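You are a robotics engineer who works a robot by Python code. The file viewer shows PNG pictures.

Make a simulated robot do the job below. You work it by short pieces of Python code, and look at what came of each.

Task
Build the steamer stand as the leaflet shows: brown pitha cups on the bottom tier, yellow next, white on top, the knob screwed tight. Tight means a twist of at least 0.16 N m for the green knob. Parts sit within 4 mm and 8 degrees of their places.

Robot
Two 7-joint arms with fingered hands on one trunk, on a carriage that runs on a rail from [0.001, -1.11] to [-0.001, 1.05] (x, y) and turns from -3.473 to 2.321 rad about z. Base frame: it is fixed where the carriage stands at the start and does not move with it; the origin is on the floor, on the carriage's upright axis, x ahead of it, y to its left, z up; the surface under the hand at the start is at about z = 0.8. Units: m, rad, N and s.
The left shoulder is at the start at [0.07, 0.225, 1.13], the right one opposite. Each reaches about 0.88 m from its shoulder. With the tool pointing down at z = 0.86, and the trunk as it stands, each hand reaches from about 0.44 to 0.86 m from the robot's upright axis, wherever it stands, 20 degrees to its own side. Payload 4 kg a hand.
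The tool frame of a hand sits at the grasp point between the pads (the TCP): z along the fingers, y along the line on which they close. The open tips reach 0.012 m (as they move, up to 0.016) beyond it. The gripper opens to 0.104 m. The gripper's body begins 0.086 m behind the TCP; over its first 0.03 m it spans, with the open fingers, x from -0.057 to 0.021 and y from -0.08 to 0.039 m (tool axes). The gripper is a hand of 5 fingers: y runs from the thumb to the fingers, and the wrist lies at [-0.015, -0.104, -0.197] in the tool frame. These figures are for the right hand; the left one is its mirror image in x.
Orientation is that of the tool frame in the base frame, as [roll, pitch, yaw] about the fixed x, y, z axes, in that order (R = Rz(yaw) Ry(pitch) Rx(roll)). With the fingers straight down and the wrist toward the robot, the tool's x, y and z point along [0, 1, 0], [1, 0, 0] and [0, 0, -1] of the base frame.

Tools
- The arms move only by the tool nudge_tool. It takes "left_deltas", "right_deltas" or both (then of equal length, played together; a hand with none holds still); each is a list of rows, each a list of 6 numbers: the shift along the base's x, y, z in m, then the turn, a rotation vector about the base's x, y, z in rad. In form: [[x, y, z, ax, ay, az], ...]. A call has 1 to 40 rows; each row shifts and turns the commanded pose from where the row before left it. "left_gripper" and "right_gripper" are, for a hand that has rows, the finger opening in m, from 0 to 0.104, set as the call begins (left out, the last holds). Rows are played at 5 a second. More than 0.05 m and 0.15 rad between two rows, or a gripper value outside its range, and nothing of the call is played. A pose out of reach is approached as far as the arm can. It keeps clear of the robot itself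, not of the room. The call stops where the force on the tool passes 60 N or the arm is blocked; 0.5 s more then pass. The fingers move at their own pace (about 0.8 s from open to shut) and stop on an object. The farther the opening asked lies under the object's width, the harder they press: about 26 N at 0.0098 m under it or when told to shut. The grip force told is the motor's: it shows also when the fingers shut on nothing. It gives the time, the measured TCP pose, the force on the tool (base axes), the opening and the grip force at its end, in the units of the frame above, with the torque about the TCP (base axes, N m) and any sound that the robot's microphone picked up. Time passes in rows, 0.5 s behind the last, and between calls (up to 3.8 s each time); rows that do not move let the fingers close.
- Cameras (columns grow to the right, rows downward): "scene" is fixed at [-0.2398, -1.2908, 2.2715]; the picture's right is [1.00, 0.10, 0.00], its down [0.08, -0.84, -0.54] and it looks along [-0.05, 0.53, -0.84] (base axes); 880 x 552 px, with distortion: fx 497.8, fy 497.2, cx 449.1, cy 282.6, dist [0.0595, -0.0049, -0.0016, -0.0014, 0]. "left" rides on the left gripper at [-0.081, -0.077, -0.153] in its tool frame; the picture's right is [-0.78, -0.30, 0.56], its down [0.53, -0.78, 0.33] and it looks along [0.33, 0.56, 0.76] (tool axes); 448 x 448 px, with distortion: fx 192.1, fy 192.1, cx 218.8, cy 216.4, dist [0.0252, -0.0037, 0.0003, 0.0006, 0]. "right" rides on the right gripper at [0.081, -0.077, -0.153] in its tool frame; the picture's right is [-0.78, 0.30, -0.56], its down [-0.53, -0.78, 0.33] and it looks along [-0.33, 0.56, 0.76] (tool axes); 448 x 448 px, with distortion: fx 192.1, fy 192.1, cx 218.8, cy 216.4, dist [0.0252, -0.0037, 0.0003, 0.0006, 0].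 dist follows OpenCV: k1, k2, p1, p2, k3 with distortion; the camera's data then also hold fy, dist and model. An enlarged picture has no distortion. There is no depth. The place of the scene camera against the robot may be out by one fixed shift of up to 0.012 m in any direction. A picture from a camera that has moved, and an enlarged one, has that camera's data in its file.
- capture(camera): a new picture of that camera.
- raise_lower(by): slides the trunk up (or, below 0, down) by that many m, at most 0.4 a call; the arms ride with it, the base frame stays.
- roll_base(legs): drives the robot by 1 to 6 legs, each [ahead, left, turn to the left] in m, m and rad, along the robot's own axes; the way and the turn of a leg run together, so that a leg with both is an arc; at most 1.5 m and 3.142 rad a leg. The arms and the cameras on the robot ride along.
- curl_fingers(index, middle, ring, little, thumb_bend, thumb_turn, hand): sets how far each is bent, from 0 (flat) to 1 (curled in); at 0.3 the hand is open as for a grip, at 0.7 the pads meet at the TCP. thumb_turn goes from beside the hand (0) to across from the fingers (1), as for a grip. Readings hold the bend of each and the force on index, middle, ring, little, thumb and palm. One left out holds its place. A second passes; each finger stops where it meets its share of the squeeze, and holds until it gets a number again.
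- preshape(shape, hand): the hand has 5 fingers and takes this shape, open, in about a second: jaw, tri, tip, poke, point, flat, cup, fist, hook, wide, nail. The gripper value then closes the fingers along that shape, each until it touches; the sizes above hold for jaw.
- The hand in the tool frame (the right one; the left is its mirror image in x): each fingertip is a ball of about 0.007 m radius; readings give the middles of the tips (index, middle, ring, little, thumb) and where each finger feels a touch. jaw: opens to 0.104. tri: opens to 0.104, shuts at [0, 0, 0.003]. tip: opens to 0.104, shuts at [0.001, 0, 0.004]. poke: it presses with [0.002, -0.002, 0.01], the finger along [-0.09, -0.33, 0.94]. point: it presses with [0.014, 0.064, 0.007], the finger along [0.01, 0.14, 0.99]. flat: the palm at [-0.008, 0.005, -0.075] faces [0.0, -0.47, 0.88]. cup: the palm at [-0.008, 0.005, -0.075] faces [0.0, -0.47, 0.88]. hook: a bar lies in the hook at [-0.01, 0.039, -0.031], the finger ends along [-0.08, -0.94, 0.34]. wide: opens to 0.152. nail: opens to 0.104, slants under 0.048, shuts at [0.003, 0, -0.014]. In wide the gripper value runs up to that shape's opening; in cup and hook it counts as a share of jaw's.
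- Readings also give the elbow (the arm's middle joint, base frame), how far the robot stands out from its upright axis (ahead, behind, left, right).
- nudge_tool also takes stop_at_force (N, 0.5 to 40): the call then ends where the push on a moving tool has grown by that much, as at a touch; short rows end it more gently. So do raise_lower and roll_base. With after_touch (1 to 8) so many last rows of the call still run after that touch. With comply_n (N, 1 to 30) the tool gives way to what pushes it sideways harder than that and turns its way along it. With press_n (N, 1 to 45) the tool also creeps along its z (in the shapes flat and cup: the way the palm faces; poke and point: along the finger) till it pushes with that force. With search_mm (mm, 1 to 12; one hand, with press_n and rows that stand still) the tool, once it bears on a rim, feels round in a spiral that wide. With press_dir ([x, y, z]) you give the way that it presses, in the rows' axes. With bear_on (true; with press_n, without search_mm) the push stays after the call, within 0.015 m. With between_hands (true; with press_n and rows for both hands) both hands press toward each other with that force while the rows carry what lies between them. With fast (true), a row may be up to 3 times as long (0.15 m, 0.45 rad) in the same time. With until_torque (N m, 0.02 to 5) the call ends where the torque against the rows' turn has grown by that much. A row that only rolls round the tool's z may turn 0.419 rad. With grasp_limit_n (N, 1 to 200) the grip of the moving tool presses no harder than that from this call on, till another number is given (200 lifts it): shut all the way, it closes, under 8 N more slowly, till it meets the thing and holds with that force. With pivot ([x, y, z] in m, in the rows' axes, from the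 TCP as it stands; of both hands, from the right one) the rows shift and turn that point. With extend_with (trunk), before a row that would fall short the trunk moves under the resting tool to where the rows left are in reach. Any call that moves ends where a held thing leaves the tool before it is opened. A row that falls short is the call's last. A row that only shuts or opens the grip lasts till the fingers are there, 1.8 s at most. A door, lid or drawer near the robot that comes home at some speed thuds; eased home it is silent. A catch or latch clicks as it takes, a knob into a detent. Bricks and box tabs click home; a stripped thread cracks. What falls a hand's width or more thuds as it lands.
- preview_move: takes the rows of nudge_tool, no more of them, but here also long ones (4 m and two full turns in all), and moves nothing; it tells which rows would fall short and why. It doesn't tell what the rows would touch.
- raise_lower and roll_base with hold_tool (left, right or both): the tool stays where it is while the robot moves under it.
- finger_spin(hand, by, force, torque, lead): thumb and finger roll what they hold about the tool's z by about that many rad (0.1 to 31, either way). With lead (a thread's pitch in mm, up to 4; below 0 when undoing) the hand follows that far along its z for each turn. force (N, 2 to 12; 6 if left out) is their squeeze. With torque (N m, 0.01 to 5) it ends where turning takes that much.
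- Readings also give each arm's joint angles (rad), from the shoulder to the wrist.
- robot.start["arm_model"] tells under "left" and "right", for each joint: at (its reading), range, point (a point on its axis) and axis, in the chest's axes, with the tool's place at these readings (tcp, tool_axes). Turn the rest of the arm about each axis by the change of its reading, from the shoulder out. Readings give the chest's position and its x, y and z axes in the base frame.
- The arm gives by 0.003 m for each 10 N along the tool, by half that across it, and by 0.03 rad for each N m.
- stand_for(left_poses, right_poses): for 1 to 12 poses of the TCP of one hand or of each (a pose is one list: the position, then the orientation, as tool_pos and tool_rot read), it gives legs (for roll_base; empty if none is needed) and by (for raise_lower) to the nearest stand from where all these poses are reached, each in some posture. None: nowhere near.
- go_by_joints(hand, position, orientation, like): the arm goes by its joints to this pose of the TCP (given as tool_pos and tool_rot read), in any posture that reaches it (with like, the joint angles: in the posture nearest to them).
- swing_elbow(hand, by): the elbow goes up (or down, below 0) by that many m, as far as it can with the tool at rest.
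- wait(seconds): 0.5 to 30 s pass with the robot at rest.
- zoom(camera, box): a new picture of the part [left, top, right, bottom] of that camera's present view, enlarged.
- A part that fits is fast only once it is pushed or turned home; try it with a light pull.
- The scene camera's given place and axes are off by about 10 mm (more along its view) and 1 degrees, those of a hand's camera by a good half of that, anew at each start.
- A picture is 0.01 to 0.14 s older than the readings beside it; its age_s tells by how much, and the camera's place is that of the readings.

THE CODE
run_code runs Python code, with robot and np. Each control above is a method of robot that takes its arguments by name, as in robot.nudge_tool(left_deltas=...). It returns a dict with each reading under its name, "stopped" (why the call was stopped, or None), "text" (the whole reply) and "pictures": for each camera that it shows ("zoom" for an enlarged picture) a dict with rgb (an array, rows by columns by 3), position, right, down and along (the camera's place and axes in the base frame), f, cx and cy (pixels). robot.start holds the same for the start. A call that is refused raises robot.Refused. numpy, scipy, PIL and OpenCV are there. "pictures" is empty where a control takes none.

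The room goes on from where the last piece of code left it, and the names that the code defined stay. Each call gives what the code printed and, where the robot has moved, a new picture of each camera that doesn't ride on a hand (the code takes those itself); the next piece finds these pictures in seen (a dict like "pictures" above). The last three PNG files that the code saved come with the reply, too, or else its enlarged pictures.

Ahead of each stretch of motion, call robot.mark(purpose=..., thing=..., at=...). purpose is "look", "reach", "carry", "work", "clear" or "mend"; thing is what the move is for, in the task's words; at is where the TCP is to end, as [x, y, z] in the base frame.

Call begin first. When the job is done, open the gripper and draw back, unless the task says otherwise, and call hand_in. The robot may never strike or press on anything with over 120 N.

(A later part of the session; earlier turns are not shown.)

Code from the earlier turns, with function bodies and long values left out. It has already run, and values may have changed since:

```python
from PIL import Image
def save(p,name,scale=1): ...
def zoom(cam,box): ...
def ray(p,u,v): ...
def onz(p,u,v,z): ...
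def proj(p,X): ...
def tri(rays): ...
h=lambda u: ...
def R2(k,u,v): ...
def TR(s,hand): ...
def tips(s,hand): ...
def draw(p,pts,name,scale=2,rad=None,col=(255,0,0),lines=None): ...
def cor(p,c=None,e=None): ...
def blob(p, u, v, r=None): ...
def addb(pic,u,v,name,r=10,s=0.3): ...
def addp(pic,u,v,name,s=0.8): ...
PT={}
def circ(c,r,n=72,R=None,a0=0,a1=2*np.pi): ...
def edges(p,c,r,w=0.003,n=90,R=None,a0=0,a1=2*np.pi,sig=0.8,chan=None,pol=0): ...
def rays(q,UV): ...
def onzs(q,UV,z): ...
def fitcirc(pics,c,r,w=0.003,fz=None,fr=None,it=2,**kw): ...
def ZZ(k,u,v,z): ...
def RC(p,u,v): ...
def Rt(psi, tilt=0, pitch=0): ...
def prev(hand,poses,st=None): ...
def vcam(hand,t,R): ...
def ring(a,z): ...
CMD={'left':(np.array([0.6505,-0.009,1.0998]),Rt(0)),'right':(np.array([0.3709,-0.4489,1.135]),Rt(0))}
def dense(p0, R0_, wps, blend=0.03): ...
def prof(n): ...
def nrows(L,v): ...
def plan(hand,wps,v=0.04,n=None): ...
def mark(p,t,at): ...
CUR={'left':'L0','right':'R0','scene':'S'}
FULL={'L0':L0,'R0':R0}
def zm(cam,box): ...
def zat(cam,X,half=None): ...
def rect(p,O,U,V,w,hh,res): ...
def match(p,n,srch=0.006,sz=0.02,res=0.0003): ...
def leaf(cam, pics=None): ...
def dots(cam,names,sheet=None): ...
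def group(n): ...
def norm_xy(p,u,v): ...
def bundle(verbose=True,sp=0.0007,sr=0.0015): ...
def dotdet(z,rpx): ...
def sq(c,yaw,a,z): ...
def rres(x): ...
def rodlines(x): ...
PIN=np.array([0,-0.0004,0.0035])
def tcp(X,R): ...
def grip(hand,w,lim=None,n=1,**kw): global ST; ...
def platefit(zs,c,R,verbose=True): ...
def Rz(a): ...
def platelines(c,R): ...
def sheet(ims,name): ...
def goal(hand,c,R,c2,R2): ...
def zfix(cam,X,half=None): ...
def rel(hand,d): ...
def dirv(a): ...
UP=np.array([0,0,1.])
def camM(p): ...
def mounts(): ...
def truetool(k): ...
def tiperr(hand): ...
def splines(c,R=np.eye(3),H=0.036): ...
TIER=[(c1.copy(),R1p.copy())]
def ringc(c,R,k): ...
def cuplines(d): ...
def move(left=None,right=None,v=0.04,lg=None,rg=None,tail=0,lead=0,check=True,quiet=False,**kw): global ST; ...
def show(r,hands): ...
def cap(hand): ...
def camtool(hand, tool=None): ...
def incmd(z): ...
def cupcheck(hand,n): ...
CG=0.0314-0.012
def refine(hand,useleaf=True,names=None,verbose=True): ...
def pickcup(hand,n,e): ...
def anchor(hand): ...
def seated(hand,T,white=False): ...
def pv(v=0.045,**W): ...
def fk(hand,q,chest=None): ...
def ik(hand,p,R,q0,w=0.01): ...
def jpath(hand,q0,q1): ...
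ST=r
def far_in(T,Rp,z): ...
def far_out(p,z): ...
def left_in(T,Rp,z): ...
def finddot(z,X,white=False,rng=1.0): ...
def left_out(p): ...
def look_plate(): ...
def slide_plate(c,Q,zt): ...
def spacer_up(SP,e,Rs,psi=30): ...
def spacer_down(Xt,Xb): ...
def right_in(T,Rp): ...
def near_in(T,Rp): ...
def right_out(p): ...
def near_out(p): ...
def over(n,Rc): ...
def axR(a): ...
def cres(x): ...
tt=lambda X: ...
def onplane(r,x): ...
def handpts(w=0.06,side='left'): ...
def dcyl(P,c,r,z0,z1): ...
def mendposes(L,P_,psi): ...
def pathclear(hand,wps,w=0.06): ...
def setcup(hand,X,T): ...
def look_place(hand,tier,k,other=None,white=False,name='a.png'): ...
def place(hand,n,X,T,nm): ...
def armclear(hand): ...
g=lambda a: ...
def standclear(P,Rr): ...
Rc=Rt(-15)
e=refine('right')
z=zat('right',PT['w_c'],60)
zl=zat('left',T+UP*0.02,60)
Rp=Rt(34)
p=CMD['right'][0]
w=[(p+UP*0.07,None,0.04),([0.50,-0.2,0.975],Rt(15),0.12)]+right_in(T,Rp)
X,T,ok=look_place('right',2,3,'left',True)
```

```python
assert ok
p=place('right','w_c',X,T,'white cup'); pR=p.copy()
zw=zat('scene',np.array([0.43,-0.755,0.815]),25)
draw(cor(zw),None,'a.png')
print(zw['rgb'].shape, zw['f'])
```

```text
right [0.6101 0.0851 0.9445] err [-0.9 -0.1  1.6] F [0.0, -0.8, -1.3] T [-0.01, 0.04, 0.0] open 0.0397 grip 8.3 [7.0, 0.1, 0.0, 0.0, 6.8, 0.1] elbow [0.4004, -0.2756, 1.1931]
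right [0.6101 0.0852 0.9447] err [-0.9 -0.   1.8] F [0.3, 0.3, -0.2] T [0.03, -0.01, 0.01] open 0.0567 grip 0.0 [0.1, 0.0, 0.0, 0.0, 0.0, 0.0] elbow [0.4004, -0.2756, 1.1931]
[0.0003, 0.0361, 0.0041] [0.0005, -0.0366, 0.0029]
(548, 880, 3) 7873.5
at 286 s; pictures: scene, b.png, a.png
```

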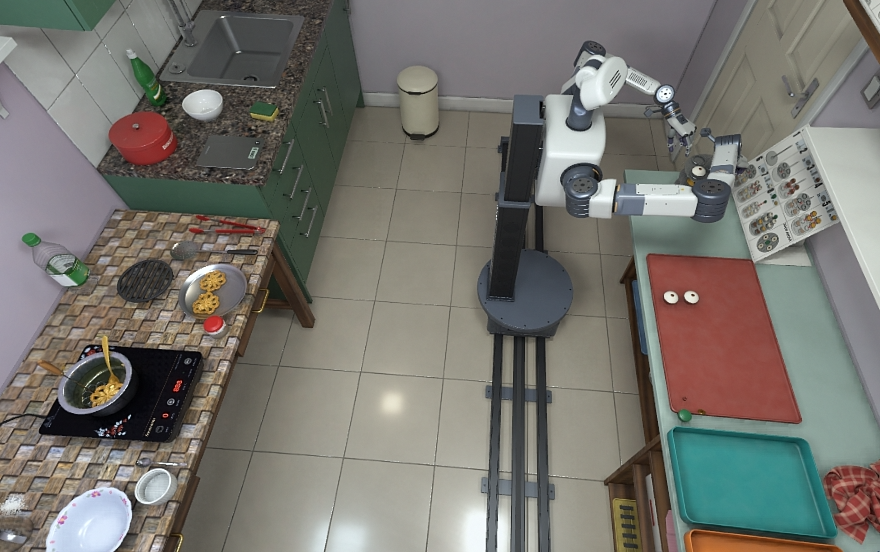

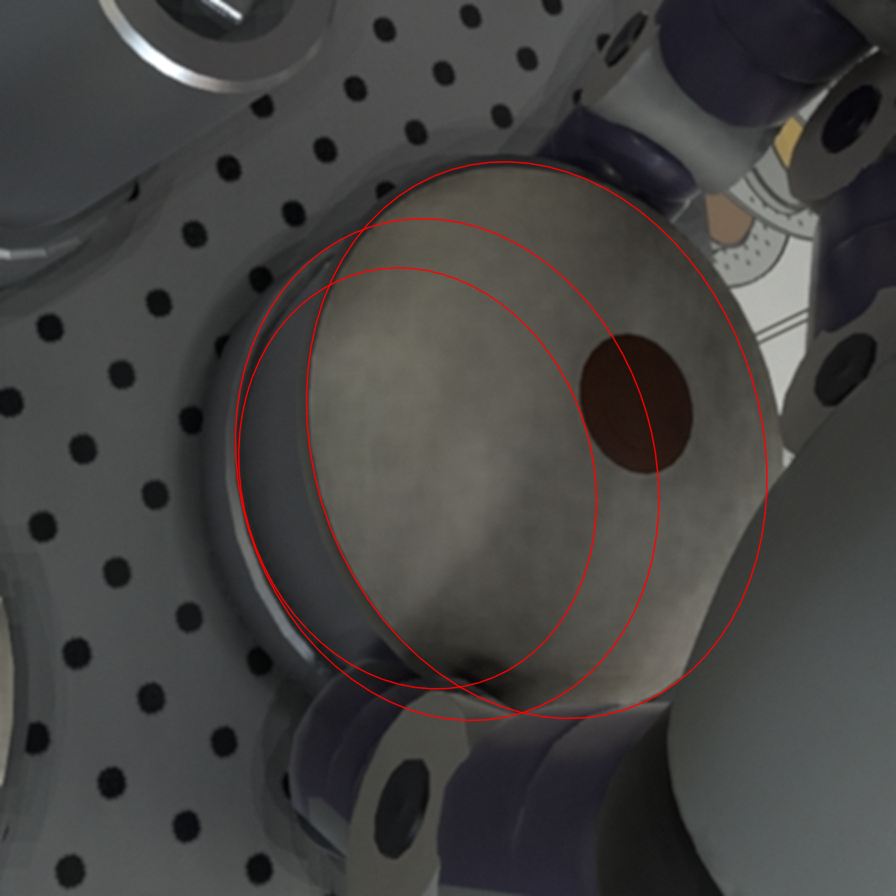

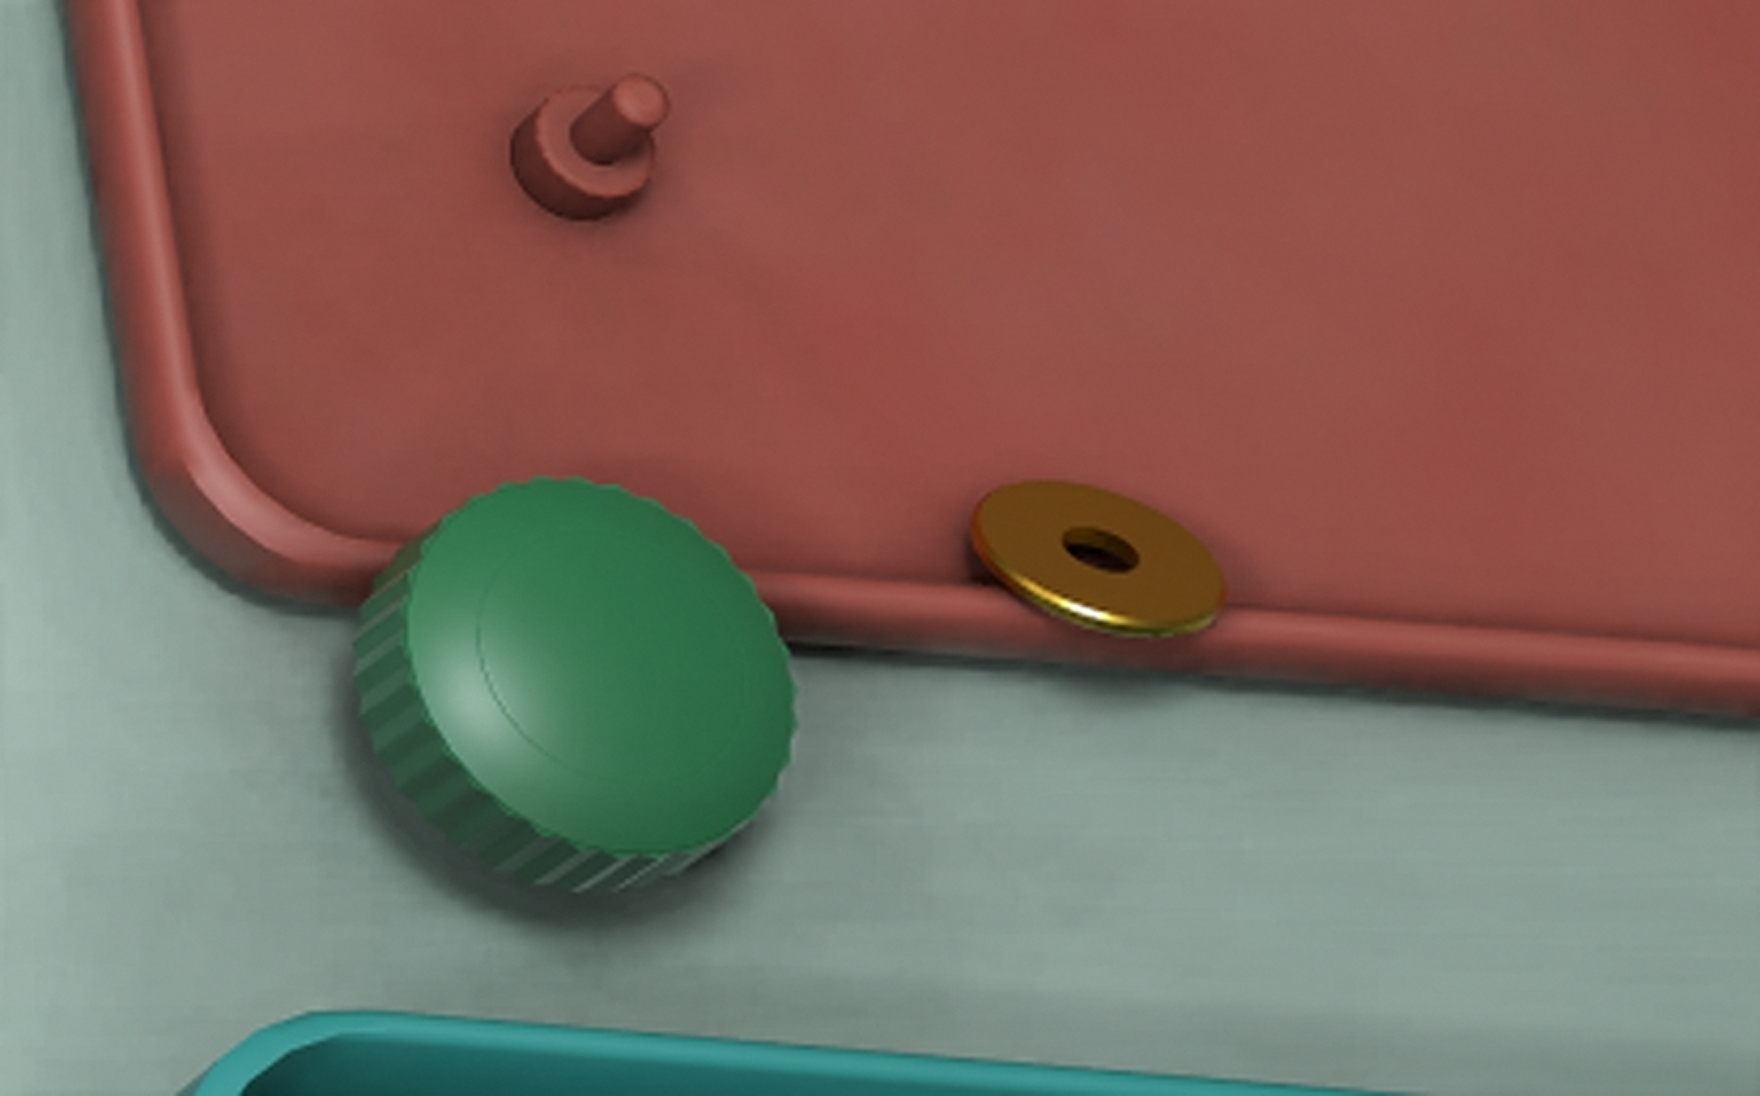

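```python
WS=np.array([0.455,-0.749,0.812])
RW=Rt(0)
wr=right_out(pR)+[([0.50,-0.35,0.98],Rt(10),0.15),([0.46,-0.66,0.92],RW,0.06),(WS+[0,0.02,0.07],RW)]
print(pv(right=wr)); pathclear('right',wr,0.058)
for n in ['w_a','w_b']:
  for psi in [-42,-50,-60]:
    Rc=Rt(psi)
    wl=[([0.48,0.27,0.91],Rt(-48,0,12),0.03),([0.41,0.15,0.94],Rt(-40),0.06),([0.41,-0.15,0.93],Rc,0.1)]+over(n,Rc)+[(tcp(PT[n]-UP*CG,Rc),Rc)]
    print(n,psi,pv(left=wl,right=wr)); pathclear('left',wl,0.06)
```

```text
(23, ['every row is in reach'])
right path: stand 3.7 mm at 0, lowest 0.8705
w_a -42 (23, ["left hand would fall short: row 19, 20, 21 (row 19: the arm would meet the robot's body; short by 0.008 m and 0.0 rad; no clear posture reaches the last pose from here; it does with the tool turned by [-0.524, -0.035, 0.0] rad about the base axes; with extend_with the robot looks for a place from which the rows are in reach)"])
left path: stand 32.1 mm at 13, lowest 0.8097
w_a -50 (23, ["left hand would fall short: row 20, 21 (row 20: the arm would meet the robot's body; short by 0.035 m and 0.0 rad; no clear posture reaches the last pose from here; it does with the tool turned by [-0.401, -0.332, 0.0] rad about the base axes; with extend_with the robot looks for a place from which the rows are in reach)"])
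left path: stand 32.1 mm at 13, lowest 0.8097
w_a -60 (23, ["left hand would fall short: row 20, 21, 22 (row 20: the arm would meet the robot's body; short by 0.023 m and 0.0 rad; no clear posture reaches the last pose from here; it does with the tool turned by [-0.244, 0.07, 0.0] rad about the base axes; with extend_with the robot looks for a place from which the rows are in reach)"])
left path: stand 32.1 mm at 13, lowest 0.8097
w_b -42 (23, ["left hand would fall short: row 20, 21 (row 20: the arm would meet the robot's body; short by 0.037 m and 0.0 rad; no clear posture reaches the last pose from here; it does with the tool turned by [-0.524, -0.035, 0.0] rad about the base axes; with extend_with the robot looks for a place from which the rows are in reach)"])
left path: stand 32.1 mm at 13, lowest 0.8097
w_b -50 (23, ["left hand would fall short: row 20, 21 (row 20: the arm would meet the robot's body; short by 0.031 m and 0.0 rad; no clear posture reaches the last pose from here; it does with the tool turned by [-0.401, -0.332, 0.0] rad about the base axes; with extend_with the robot looks for a place from which the rows are in reach)"])
left path: stand 32.1 mm at 13, lowest 0.8097
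w_b -60 (23, ["left hand would fall short: row 20, 21, 22 (row 20: the arm would meet the robot's body; short by 0.022 m and 0.0 rad; no clear posture reaches the last pose from here; it does with the tool turned by [-0.227, -0.14, 0.0] rad about the base axes; with extend_with the robot looks for a place from which the rows are in reach)"])
left path: stand 32.1 mm at 13, lowest 0.8097
at 286 s; pictures: scene
```

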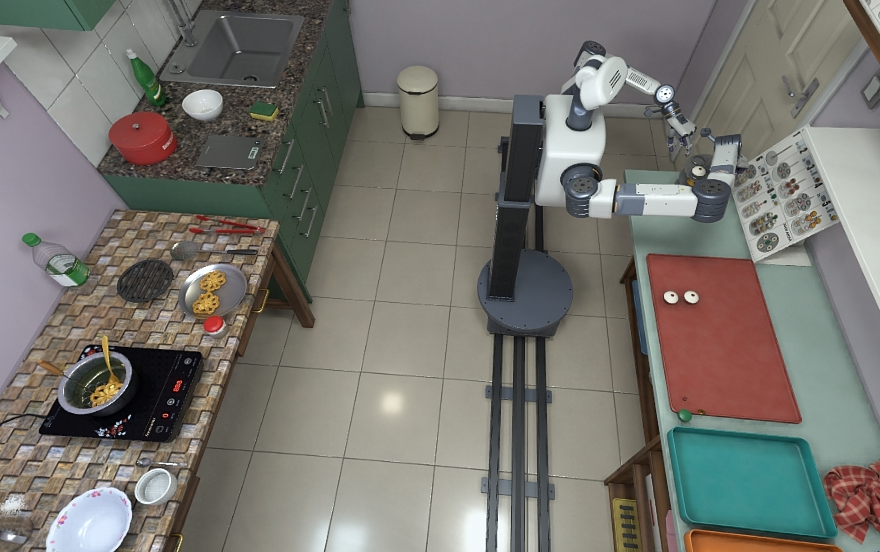

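```python
def lpath(n,Rc): return [([0.48,0.27,0.91],Rt(-48,0,12),0.03),([0.41,0.15,0.94],Rt(-42,-8),0.06),([0.43,-0.15,0.93],Rc,0.1)]+over(n,Rc)+[(tcp(PT[n]-UP*CG,Rc),Rc)]
for n in ['w_a','w_b']:
  for psi,tl in [(-40,-20),(-40,-30),(-50,-20),(-50,-30),(-60,-20),(-70,-10),(-70,-20),(-80,0),(-80,-10),(-90,0)]:
    o=pv(left=lpath(n,Rt(psi,tl)),right=wr); print(n,psi,tl,o[1][0][:150])
print(ST['left_joint angles'], [ (k,v) for k,v in ST.items() if 'chest' in k])
```

```text
w_a -40 -20 left hand would fall short: row 21, 22 (row 21: the arm would meet the robot's body; short by 0.009 m and 0.0 rad; no clear posture reaches the last p
w_a -40 -30 every row is in reach
w_a -50 -20 left hand would fall short: row 21, 22 (row 21: the arm would meet the robot's body; short by 0.007 m and 0.0 rad; no clear posture reaches the last p
w_a -50 -30 every row is in reach
w_a -60 -20 left hand would fall short: row 21, 22 (row 21: the arm would meet the robot's body; short by 0.018 m and 0.0 rad; no clear posture reaches the last p
w_a -70 -10 left hand would fall short: row 20, 21, 22 (row 20: the arm would meet the robot's body; short by 0.006 m and 0.0 rad; no clear posture reaches the la
w_a -70 -20 left hand would fall short: row 20, 21, 22 (row 20: the arm would meet the robot's body; short by 0.003 m and 0.0 rad; no clear posture reaches the la
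w_a -80 0 left hand would fall short: row 20, 21, 22 (row 20: the arm would meet the robot's body; short by 0.015 m and 0.0 rad; no clear posture reaches the la
w_a -80 -10 left hand would fall short: row 20, 21, 22 (row 20: the arm would meet the robot's body; short by 0.015 m and 0.0 rad; no clear posture reaches the la
w_a -90 0 left hand would fall short: row 20, 21, 22 (row 20: the arm would meet the robot's body; short by 0.022 m and 0.0 rad; no clear posture reaches the la
w_b -40 -20 left hand would fall short: row 21, 22 (row 21: the arm would meet the robot's body; short by 0.018 m and 0.0 rad; no clear posture reaches the last p
w_b -40 -30 every row is in reach
w_b -50 -20 left hand would fall short: row 21, 22 (row 21: the arm would meet the robot's body; short by 0.026 m and 0.0 rad; no clear posture reaches the last p
w_b -50 -30 left hand would fall short: row 21, 22, 23 (row 21: the arm would meet the robot's body; short by 0.012 m and 0.0 rad; the last pose is in reach with 
w_b -60 -20 left hand would fall short: row 20, 21, 22 (row 20: the arm would meet the robot's body; short by 0.008 m and 0.0 rad; no clear posture reaches the la
w_b -70 -10 left hand would fall short: row 20, 21, 22 (row 20: the arm would meet the robot's body; short by 0.022 m and 0.0 rad; no clear posture reaches the la
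w_b -70 -20 left hand would fall short: row 20, 21, 22 (row 20: joint 2 at its end (1 is at the shoulder); short by 0.025 m and 0.0 rad; no clear posture reaches 
w_b -80 0 left hand would fall short: row 20, 21, 22 (row 20: the arm would meet the robot's body; short by 0.028 m and 0.0 rad; no clear posture reaches the la
w_b -80 -10 left hand would fall short: row 20, 21, 22 (row 20: the arm would meet the robot's body; short by 0.035 m and 0.0 rad; no clear posture reaches the la
w_b -90 0 left hand would fall short: row 20, 21, 22 (row 20: the arm would meet the robot's body; short by 0.035 m and 0.0 rad; no clear posture reaches the la
[0.887, 1.349, -1.138, 1.819, 2.154, -0.553, -0.949] [('chest position', [0.0006, -0.0001, 1.1314]), ('chest axes', [[1.0, 0.0, 0.0], [0.0, 1.0, 0.0], [0.0, 0.0, 1.0]])]
at 286 s; pictures: scene
```

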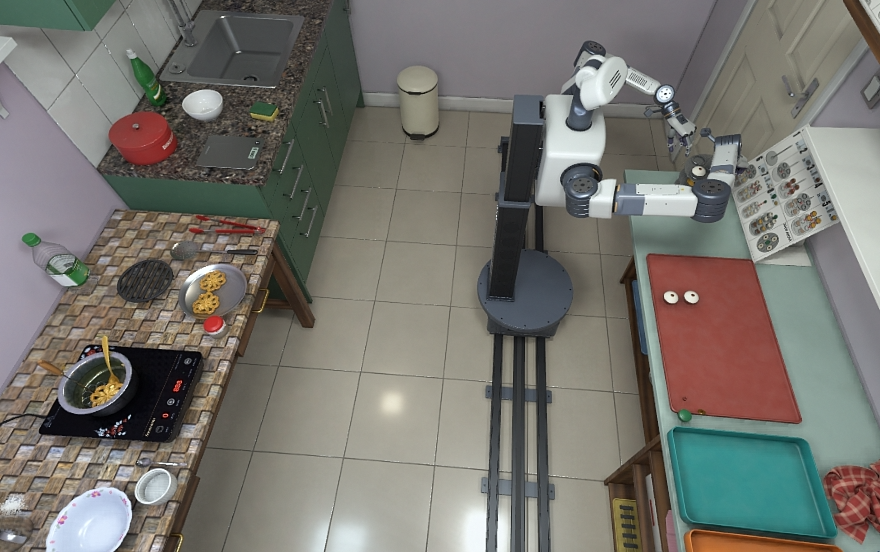

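```python
def cupclear(hand,pose,names,w=0.06):
    P_,R_,I_=handpts(w,hand); W=pose[0]+P_@pose[1].T; o={}
    for n in names:
        b=PT[n]-UP*0.0314
        d=np.minimum(dcyl(W,b,0.0235,b[2],b[2]+0.021),dcyl(W,b,0.016,b[2],b[2]+0.0314))-R_; o[n]=(round(d.min()*1e3,1),I_[d.argmin()], round(d[(I_>0)&(I_!=4)].min()*1e3,1))
    return o
tl=-32
for n in ['w_a','w_b']:
  for psi in [-30,-35,-40]:
    Rc=Rt(psi,tl); print(n,psi,pv(left=lpath(n,Rc),right=wr)[1][0][:90],cupclear('left',(tcp(PT[n]-UP*CG,Rc),Rc),['w_a','w_b']))
C0=dict(CMD)
T0=ringc(*TIER[2],0); T1=ringc(*TIER[2],1)
for k,T_,psis in [(0,T0,[-48,-40]),(1,T1,[24,15,5])]:
  for psi in psis:
    Rp=Rt(psi,tl)
    w=[([0.48,0.27,0.93],Rt(-45,-15),0.03),([0.43,0.15,0.99],Rt(-40,tl),0.06)]
    w2=([([0.55,0.235,1.0],Rt(-45,tl),0.05),(tcp(T_+[0.015,0.035,0.05],Rp),Rp,0.03)] if k==0 else [(tcp(T_+[-0.045,0.035,0.055],Rp),Rp,0.035)])+[(tcp(T_+UP*0.026,Rp),Rp),(tcp(T_+UP*0.012,Rp),Rp)]
    print(k,psi,pv(left=w+w2,right=wr)[1][0][:200]); pathclear('left',w+w2,0.058)
```

```text
w_a -30 every row is in reach {'w_a': (np.float64(3.1), np.int64(1), np.float64(3.1)), 'w_b': (np.float64(2.8), np.int64(0), np.float64(9.0))}
w_a -35 every row is in reach {'w_a': (np.float64(3.1), np.int64(1), np.float64(3.1)), 'w_b': (np.float64(5.1), np.int64(2), np.float64(5.1))}
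w_a -40 every row is in reach {'w_a': (np.float64(3.1), np.int64(1), np.float64(3.1)), 'w_b': (np.float64(1.4), np.int64(2), np.float64(1.4))}
w_b -30 every row is in reach {'w_a': (np.float64(11.4), np.int64(4), np.float64(56.8)), 'w_b': (np.float64(3.1), np.int64(1), np.float64(3.1))}
w_b -35 every row is in reach {'w_a': (np.float64(14.4), np.int64(4), np.float64(58.0)), 'w_b': (np.float64(3.1), np.int64(1), np.float64(3.1))}
w_b -40 every row is in reach {'w_a': (np.float64(17.5), np.int64(4), np.float64(59.1)), 'w_b': (np.float64(3.1), np.int64(1), np.float64(3.1))}
0 -48 every row is in reach
left path: stand 4.1 mm at 79, lowest 0.8418
0 -40 every row is in reach
left path: stand 4.1 mm at 79, lowest 0.8418
1 24 every row is in reach
left path: stand 4.1 mm at 79, lowest 0.8418
1 15 every row is in reach
left path: stand 4.1 mm at 79, lowest 0.8418
1 5 every row is in reach
left path: stand 4.1 mm at 79, lowest 0.8418
at 286 s; pictures: scene
```

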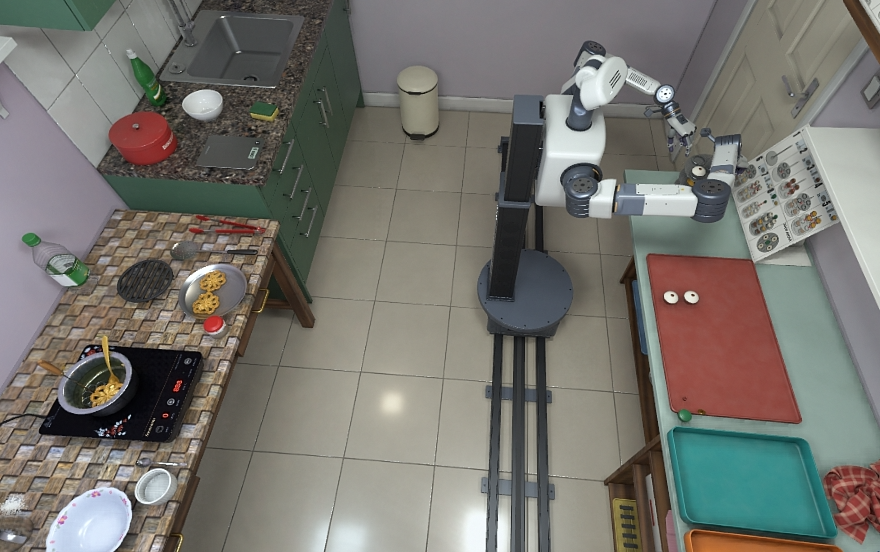

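```python
wr=right_out(pR)+[([0.50,-0.35,0.98],Rt(10,-4),0.15),([0.46,-0.69,0.915],Rt(0,-10),0.06),(WS+[0,0.012,0.06],Rt(0,-12))]
mark('reach','washer',WS)
r=move(right=wr,v=0.045)
cap('right'); refine('right')
Rc=Rt(-35,tl)
mark('reach','white cup',tcp(PT['w_b']-UP*CG,Rc))
wl=lpath('w_b',Rc)[:-1]
r=move(left=wl,v=0.045)
cap('left'); e=refine('left')
z=zat('left',PT['w_b'],60)
zw1=zat('right',WS); zk1=zat('right',np.array([0.399,-0.768,0.82]))
sheet([draw(cor(z),None,None,lines=cuplines(PT['w_b'])),draw(cor(FULL[CUR['right']]),None,None),draw(cor(zw1),None,None),draw(cor(zk1),None,None)],'a.png')
print(ST['left_joint angles'])
```

```text
right [ 0.4552 -0.7385  0.8715] err [ 0.2 -1.5 -0.5] F [0.1, -0.6, 0.1] T [0.01, 0.01, 0.01] open 0.0567 grip 0.2 [0.1, 0.0, 0.0, 0.1, 0.0, 0.0] elbow [0.0696, -0.5656, 1.1219]
R41 0 [] true-cmd [-0.2 -0.6 -0.9] [-0.001 -0.001  0.004]
left [ 0.4841 -0.3597  0.8664] err [-2.1  1.9  1.3] F [0.0, -0.6, 0.4] T [0.0, 0.05, -0.01] open 0.0589 grip 0.1 [0.0, 0.0, 0.0, 0.0, 0.0, 0.0] elbow [0.3771, 0.0998, 1.0406]
L35 2 ['w_a', 'w_b'] true-cmd [-1.4  0.7  1.6] [-0.002 -0.005  0.001]
[1.281, -0.307, -1.529, 1.037, 1.133, -0.721, 0.986]
at 296 s; pictures: scene, a.png
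```

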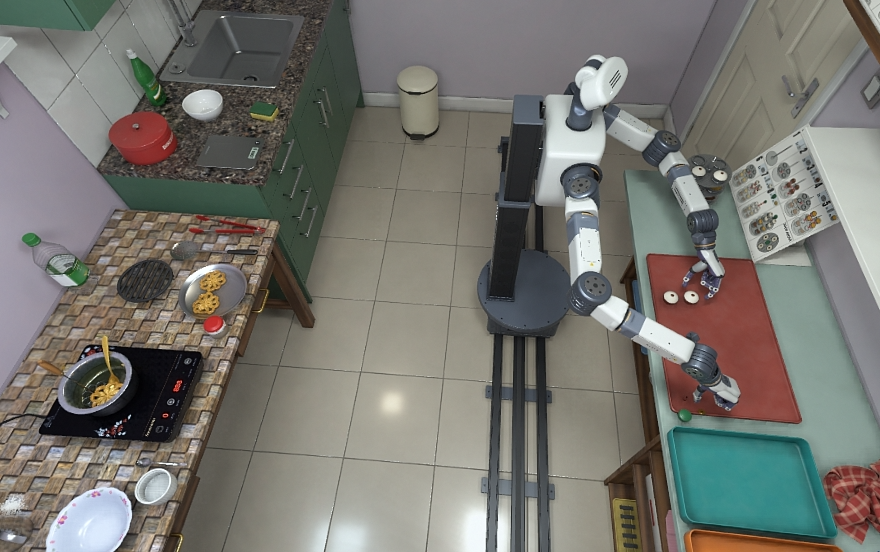

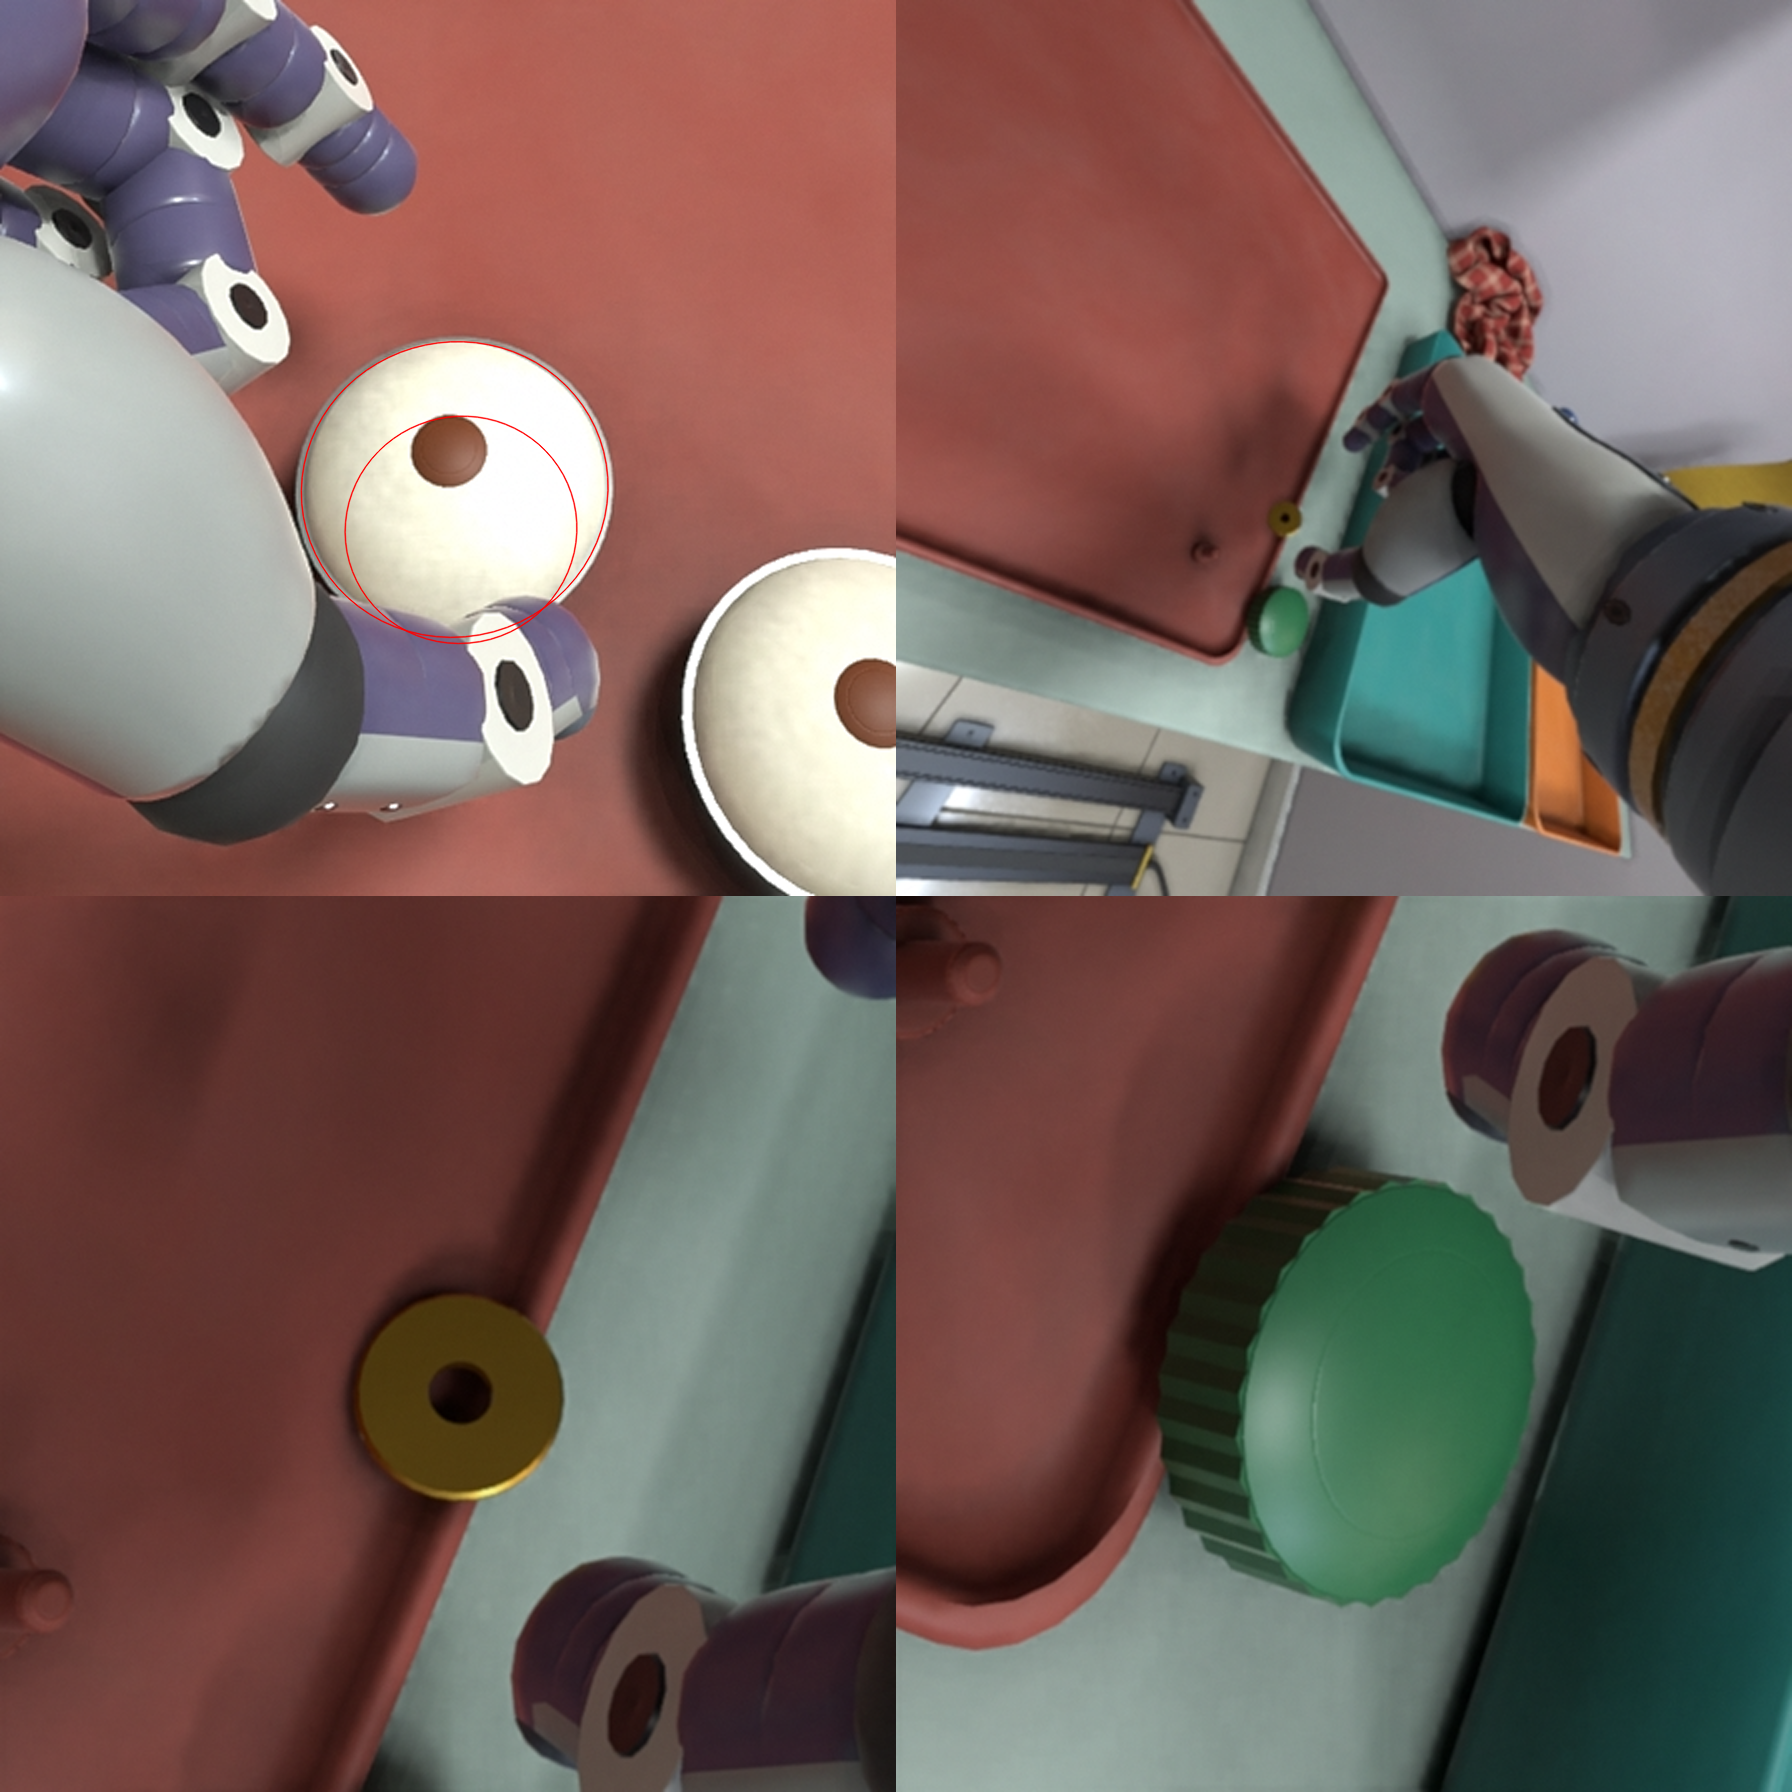

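```python
pickcup('left','w_b',e)
T=ringc(*TIER[2],0); Rp=Rt(-45,tl); p=CMD['left'][0]
mark('carry','white cup',tcp(T+UP*0.012,Rp))
w=[(p+UP*0.07+[0,0.015,0],None,0.04),([0.46,-0.1,0.985],Rt(-38,tl),0.1),([0.48,0.16,1.005],Rt(-40,tl),0.08),([0.58,0.22,1.0],Rt(-44,tl),0.04),(tcp(T+[0.005,0.025,0.05],Rp),Rp,0.025),(tcp(T+UP*0.026,Rp),Rp)]
o=pathclear('left',w,0.04)
f,Ln=dense(*CMD['left'],w); 
cc=[standclear((f(t)[0]+f(t)[1]@PIN)[None]+np.array([[0,0,-0.003],[0,0,0.008]]),0.0235).min() for t in np.linspace(0,Ln,100)]; print(np.round(np.array(cc)*1e3)[30:])
assert o[:,0].min()>0.012
r=move(left=w,v=0.045); armclear('left'); print(ST['left_joint angles'])
X,T,ok=look_place('left',2,0,None,True)
```

```text
left [ 0.487  -0.364   0.8206] err [-0.6 -1.6  1.5] F [-0.2, 0.5, 0.2] T [0.0, 0.01, -0.01] open 0.0589 grip 0.0 [0.0, 0.0, 0.1, 0.0, 0.1, 0.0] elbow [0.3607, 0.0939, 1.0159]
left [ 0.4871 -0.364   0.8204] err [-0.5 -1.6  1.3] F [-0.2, -0.4, -0.4] T [0.01, 0.03, 0.01] open 0.0375 grip 7.8 [7.5, 0.0, 0.0, 0.1, 7.4, 0.0] elbow [0.3634, 0.095, 1.0146]
[0.0001, 0.0244, 0.0041] [0.001, -0.0283, 0.0029]
left path: stand 18.1 mm at 79, lowest 0.8082
[228. 222. 215. 208. 202. 195. 189. 182. 176. 169. 163. 156. 150. 144. 138. 132. 126. 120. 114. 108. 102.  95.  89.  82.  76.  70.  64.  58.  53.  48.  44.
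  40.  38.  35.  34.  33.  33.  34.  34.  35.  36.  38.  39.  41.  42.  44.  46.  46.  46.  46.  45.  45.  44.  44.  43.  43.  42.  40.  39.  37.  35.  32.
  30.  28.  25.  21.  16.  11.   5.  -0.]
left [0.6266 0.1566 0.9579] err [-1.3 -0.7  1.2] F [1.3, 0.9, -0.7] T [-0.01, -0.01, -0.01] open 0.0371 grip 7.6 [7.4, 0.0, 0.1, 0.0, 7.4, 0.0] elbow [0.3371, 0.4271, 1.0723]
forearm clear 0.168 [0.3384 0.4272 1.0737] [0.6354 0.3142 1.1165]
[1.337, 0.691, -1.176, 1.171, 2.005, -1.257, -0.229]
L36 23 ['w_a'] true-cmd [-1.5 -0.8  1.7] [-0.003  0.004  0.001]
plate [0.5829 0.1283 0.9281] normal [-0.0094 -0.0309  0.9995] yaw 31.58 n [125] med px 0.03
dot-pin [0.6 1.9 0. ] area 0.94 dot-ring [-1.6  2.  45.5] ok True
at 304 s; pictures: scene, a.png
```

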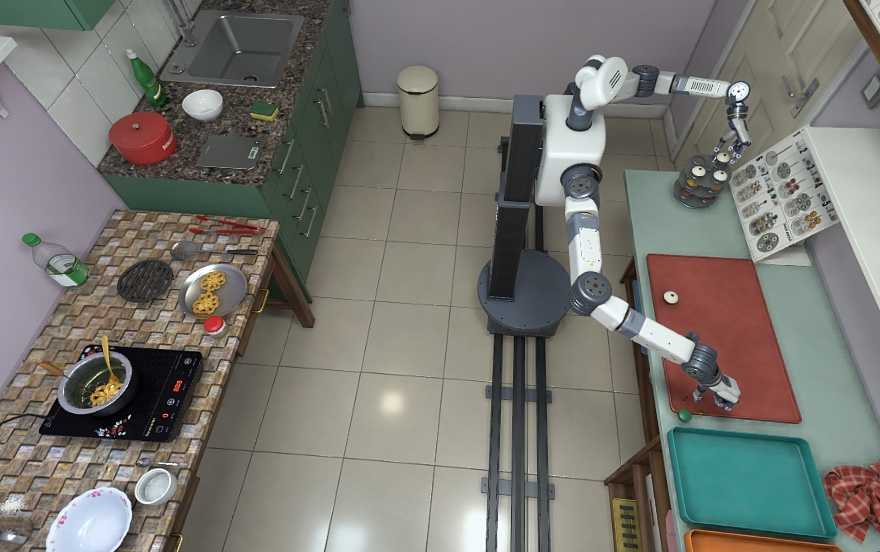

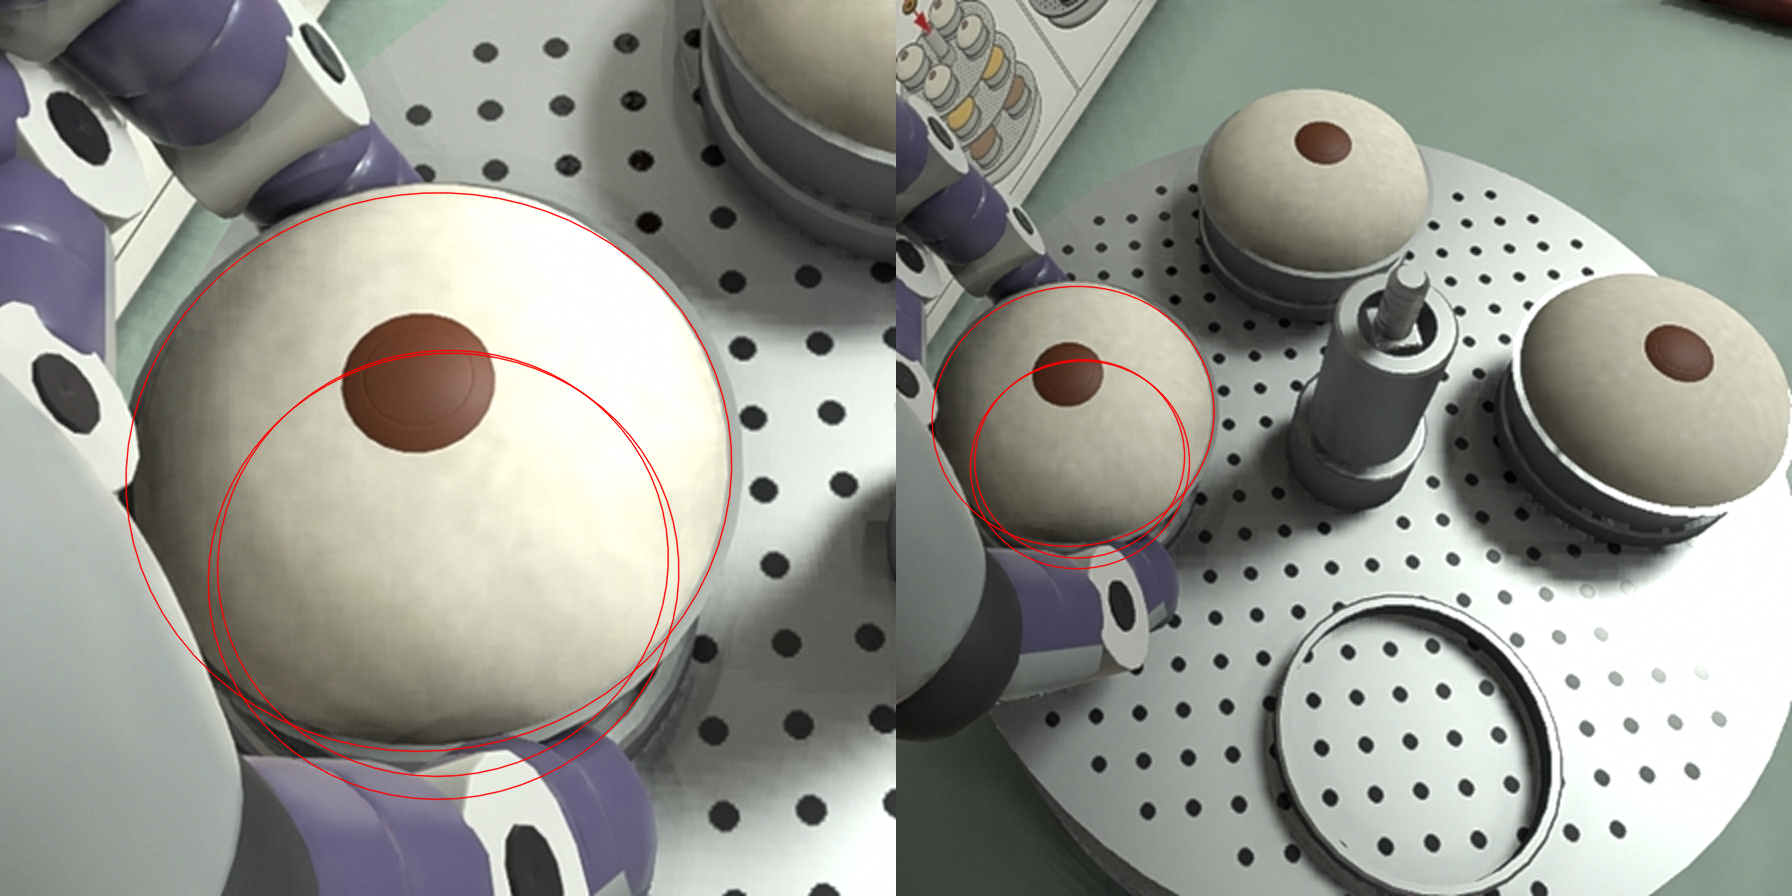

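```python
zs=zat('scene',X-UP*0.02,22)
zc=zat('left',X-UP*0.012)
cr,rr,ee=fitcirc([zc],X-UP*0.0114,0.0240,0.0015,fz=X[2]-0.0114,it=3); print((cr-X)*1000,rr,ee)
LN=cuplines(X)+[circ(T+UP*0.0055,0.0222),circ(X,0.005)]
Image.fromarray(np.hstack([draw(cor(zs),None,None,lines=LN)[100:996,430:1326],draw(cor(zs),None,None)[100:996,430:1326]])).save('a.png')
```

```text
[  0.5774  -0.0423 -11.4   ] 0.02354471590580697 0.00010260975807229594
at 304 s; pictures: a.png
```

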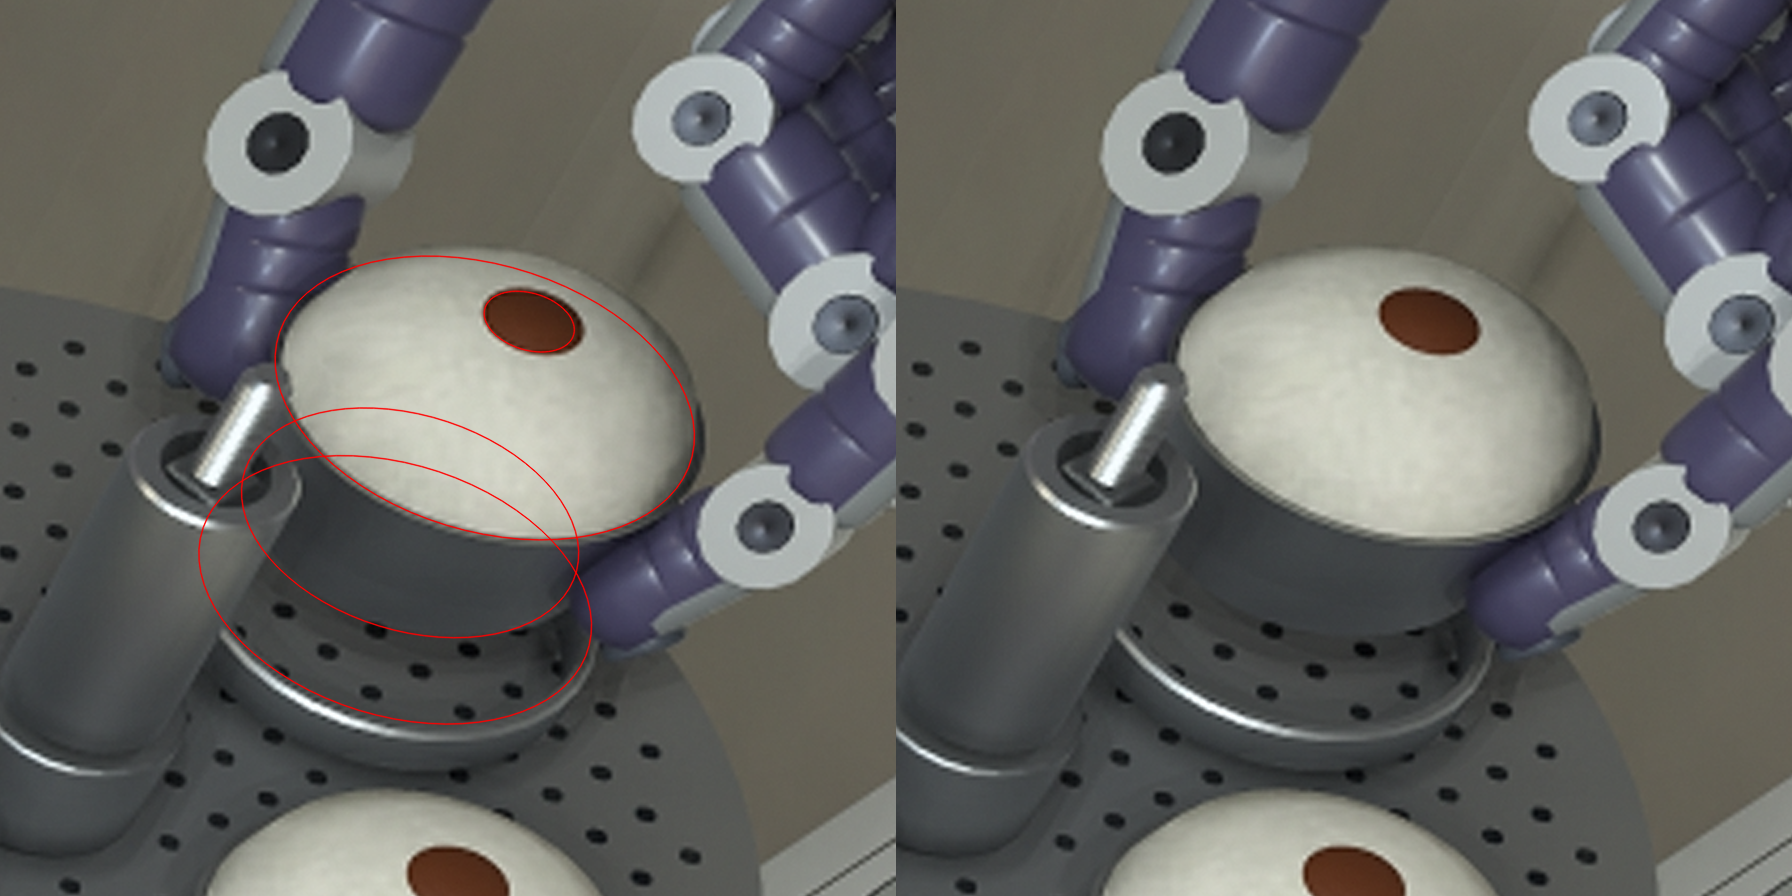

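```python
assert ok
T=T-UP*0.0004
p=place('left','w_b',X+[0.0003,0,0],T,'white cup')
Rc=Rt(-35,-30)
mark('reach','white cup',tcp(PT['w_a']-UP*CG,Rc))
w=[(p+UP*0.04+dirv(45)*0.012,None,0.02),([0.60,0.22,1.005],Rt(-44,tl),0.04),([0.48,0.16,1.005],Rt(-40,tl),0.08),([0.43,-0.15,0.94],Rc,0.1)]+over('w_a',Rc)
o=pathclear('left',w,0.058); print(o[::4,0].round(3))
r=move(left=w,v=0.045)
cap('left'); e=refine('left')
z=zat('left',PT['w_a'],60); zs=zat('scene',TIER[2][0],35)
sheet([draw(cor(z),None,None,lines=cuplines(PT['w_a'])),draw(cor(zs),None,None)[100:996,430:1326]],'a.png')
```

```text
left [0.6282 0.1549 0.9434] err [ 0.5  0.3 -0.2] F [1.2, 1.2, -0.3] T [0.0, -0.01, 0.04] open 0.0371 grip 7.6 [7.3, 0.0, 0.1, 0.1, 7.3, 0.1] elbow [0.3363, 0.4265, 1.0673]
left [0.6282 0.1548 0.9438] err [0.5 0.2 0.2] F [1.2, -0.2, 0.2] T [-0.01, -0.04, -0.02] open 0.06 grip 0.2 [0.0, 0.0, 0.0, 0.1, 0.1, 0.0] elbow [0.3363, 0.4265, 1.0673]
[0.0004, 0.0361, 0.0037] [0.0002, -0.0376, 0.0034]
left path: stand -1.2 mm at 0, lowest 0.8542
[-0.001  0.014  0.028  0.036  0.033  0.033  0.036  0.032  0.04   0.037  0.047  0.073  0.096  0.123  0.147  0.167  0.189  0.216  0.244  0.261]
left [ 0.419  -0.3669  0.8644] err [-1.1  0.9 -0.7] F [0.6, -0.1, -0.6] T [0.04, 0.02, 0.02] open 0.06 grip 0.0 [0.0, 0.0, 0.1, 0.0, 0.1, 0.0] elbow [0.3742, 0.1042, 1.0388]
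L37 1 ['w_a'] true-cmd [ 0.   0.6 -1. ] [0.    0.002 0.003]
at 311 s; pictures: scene, b.png, a.png
```

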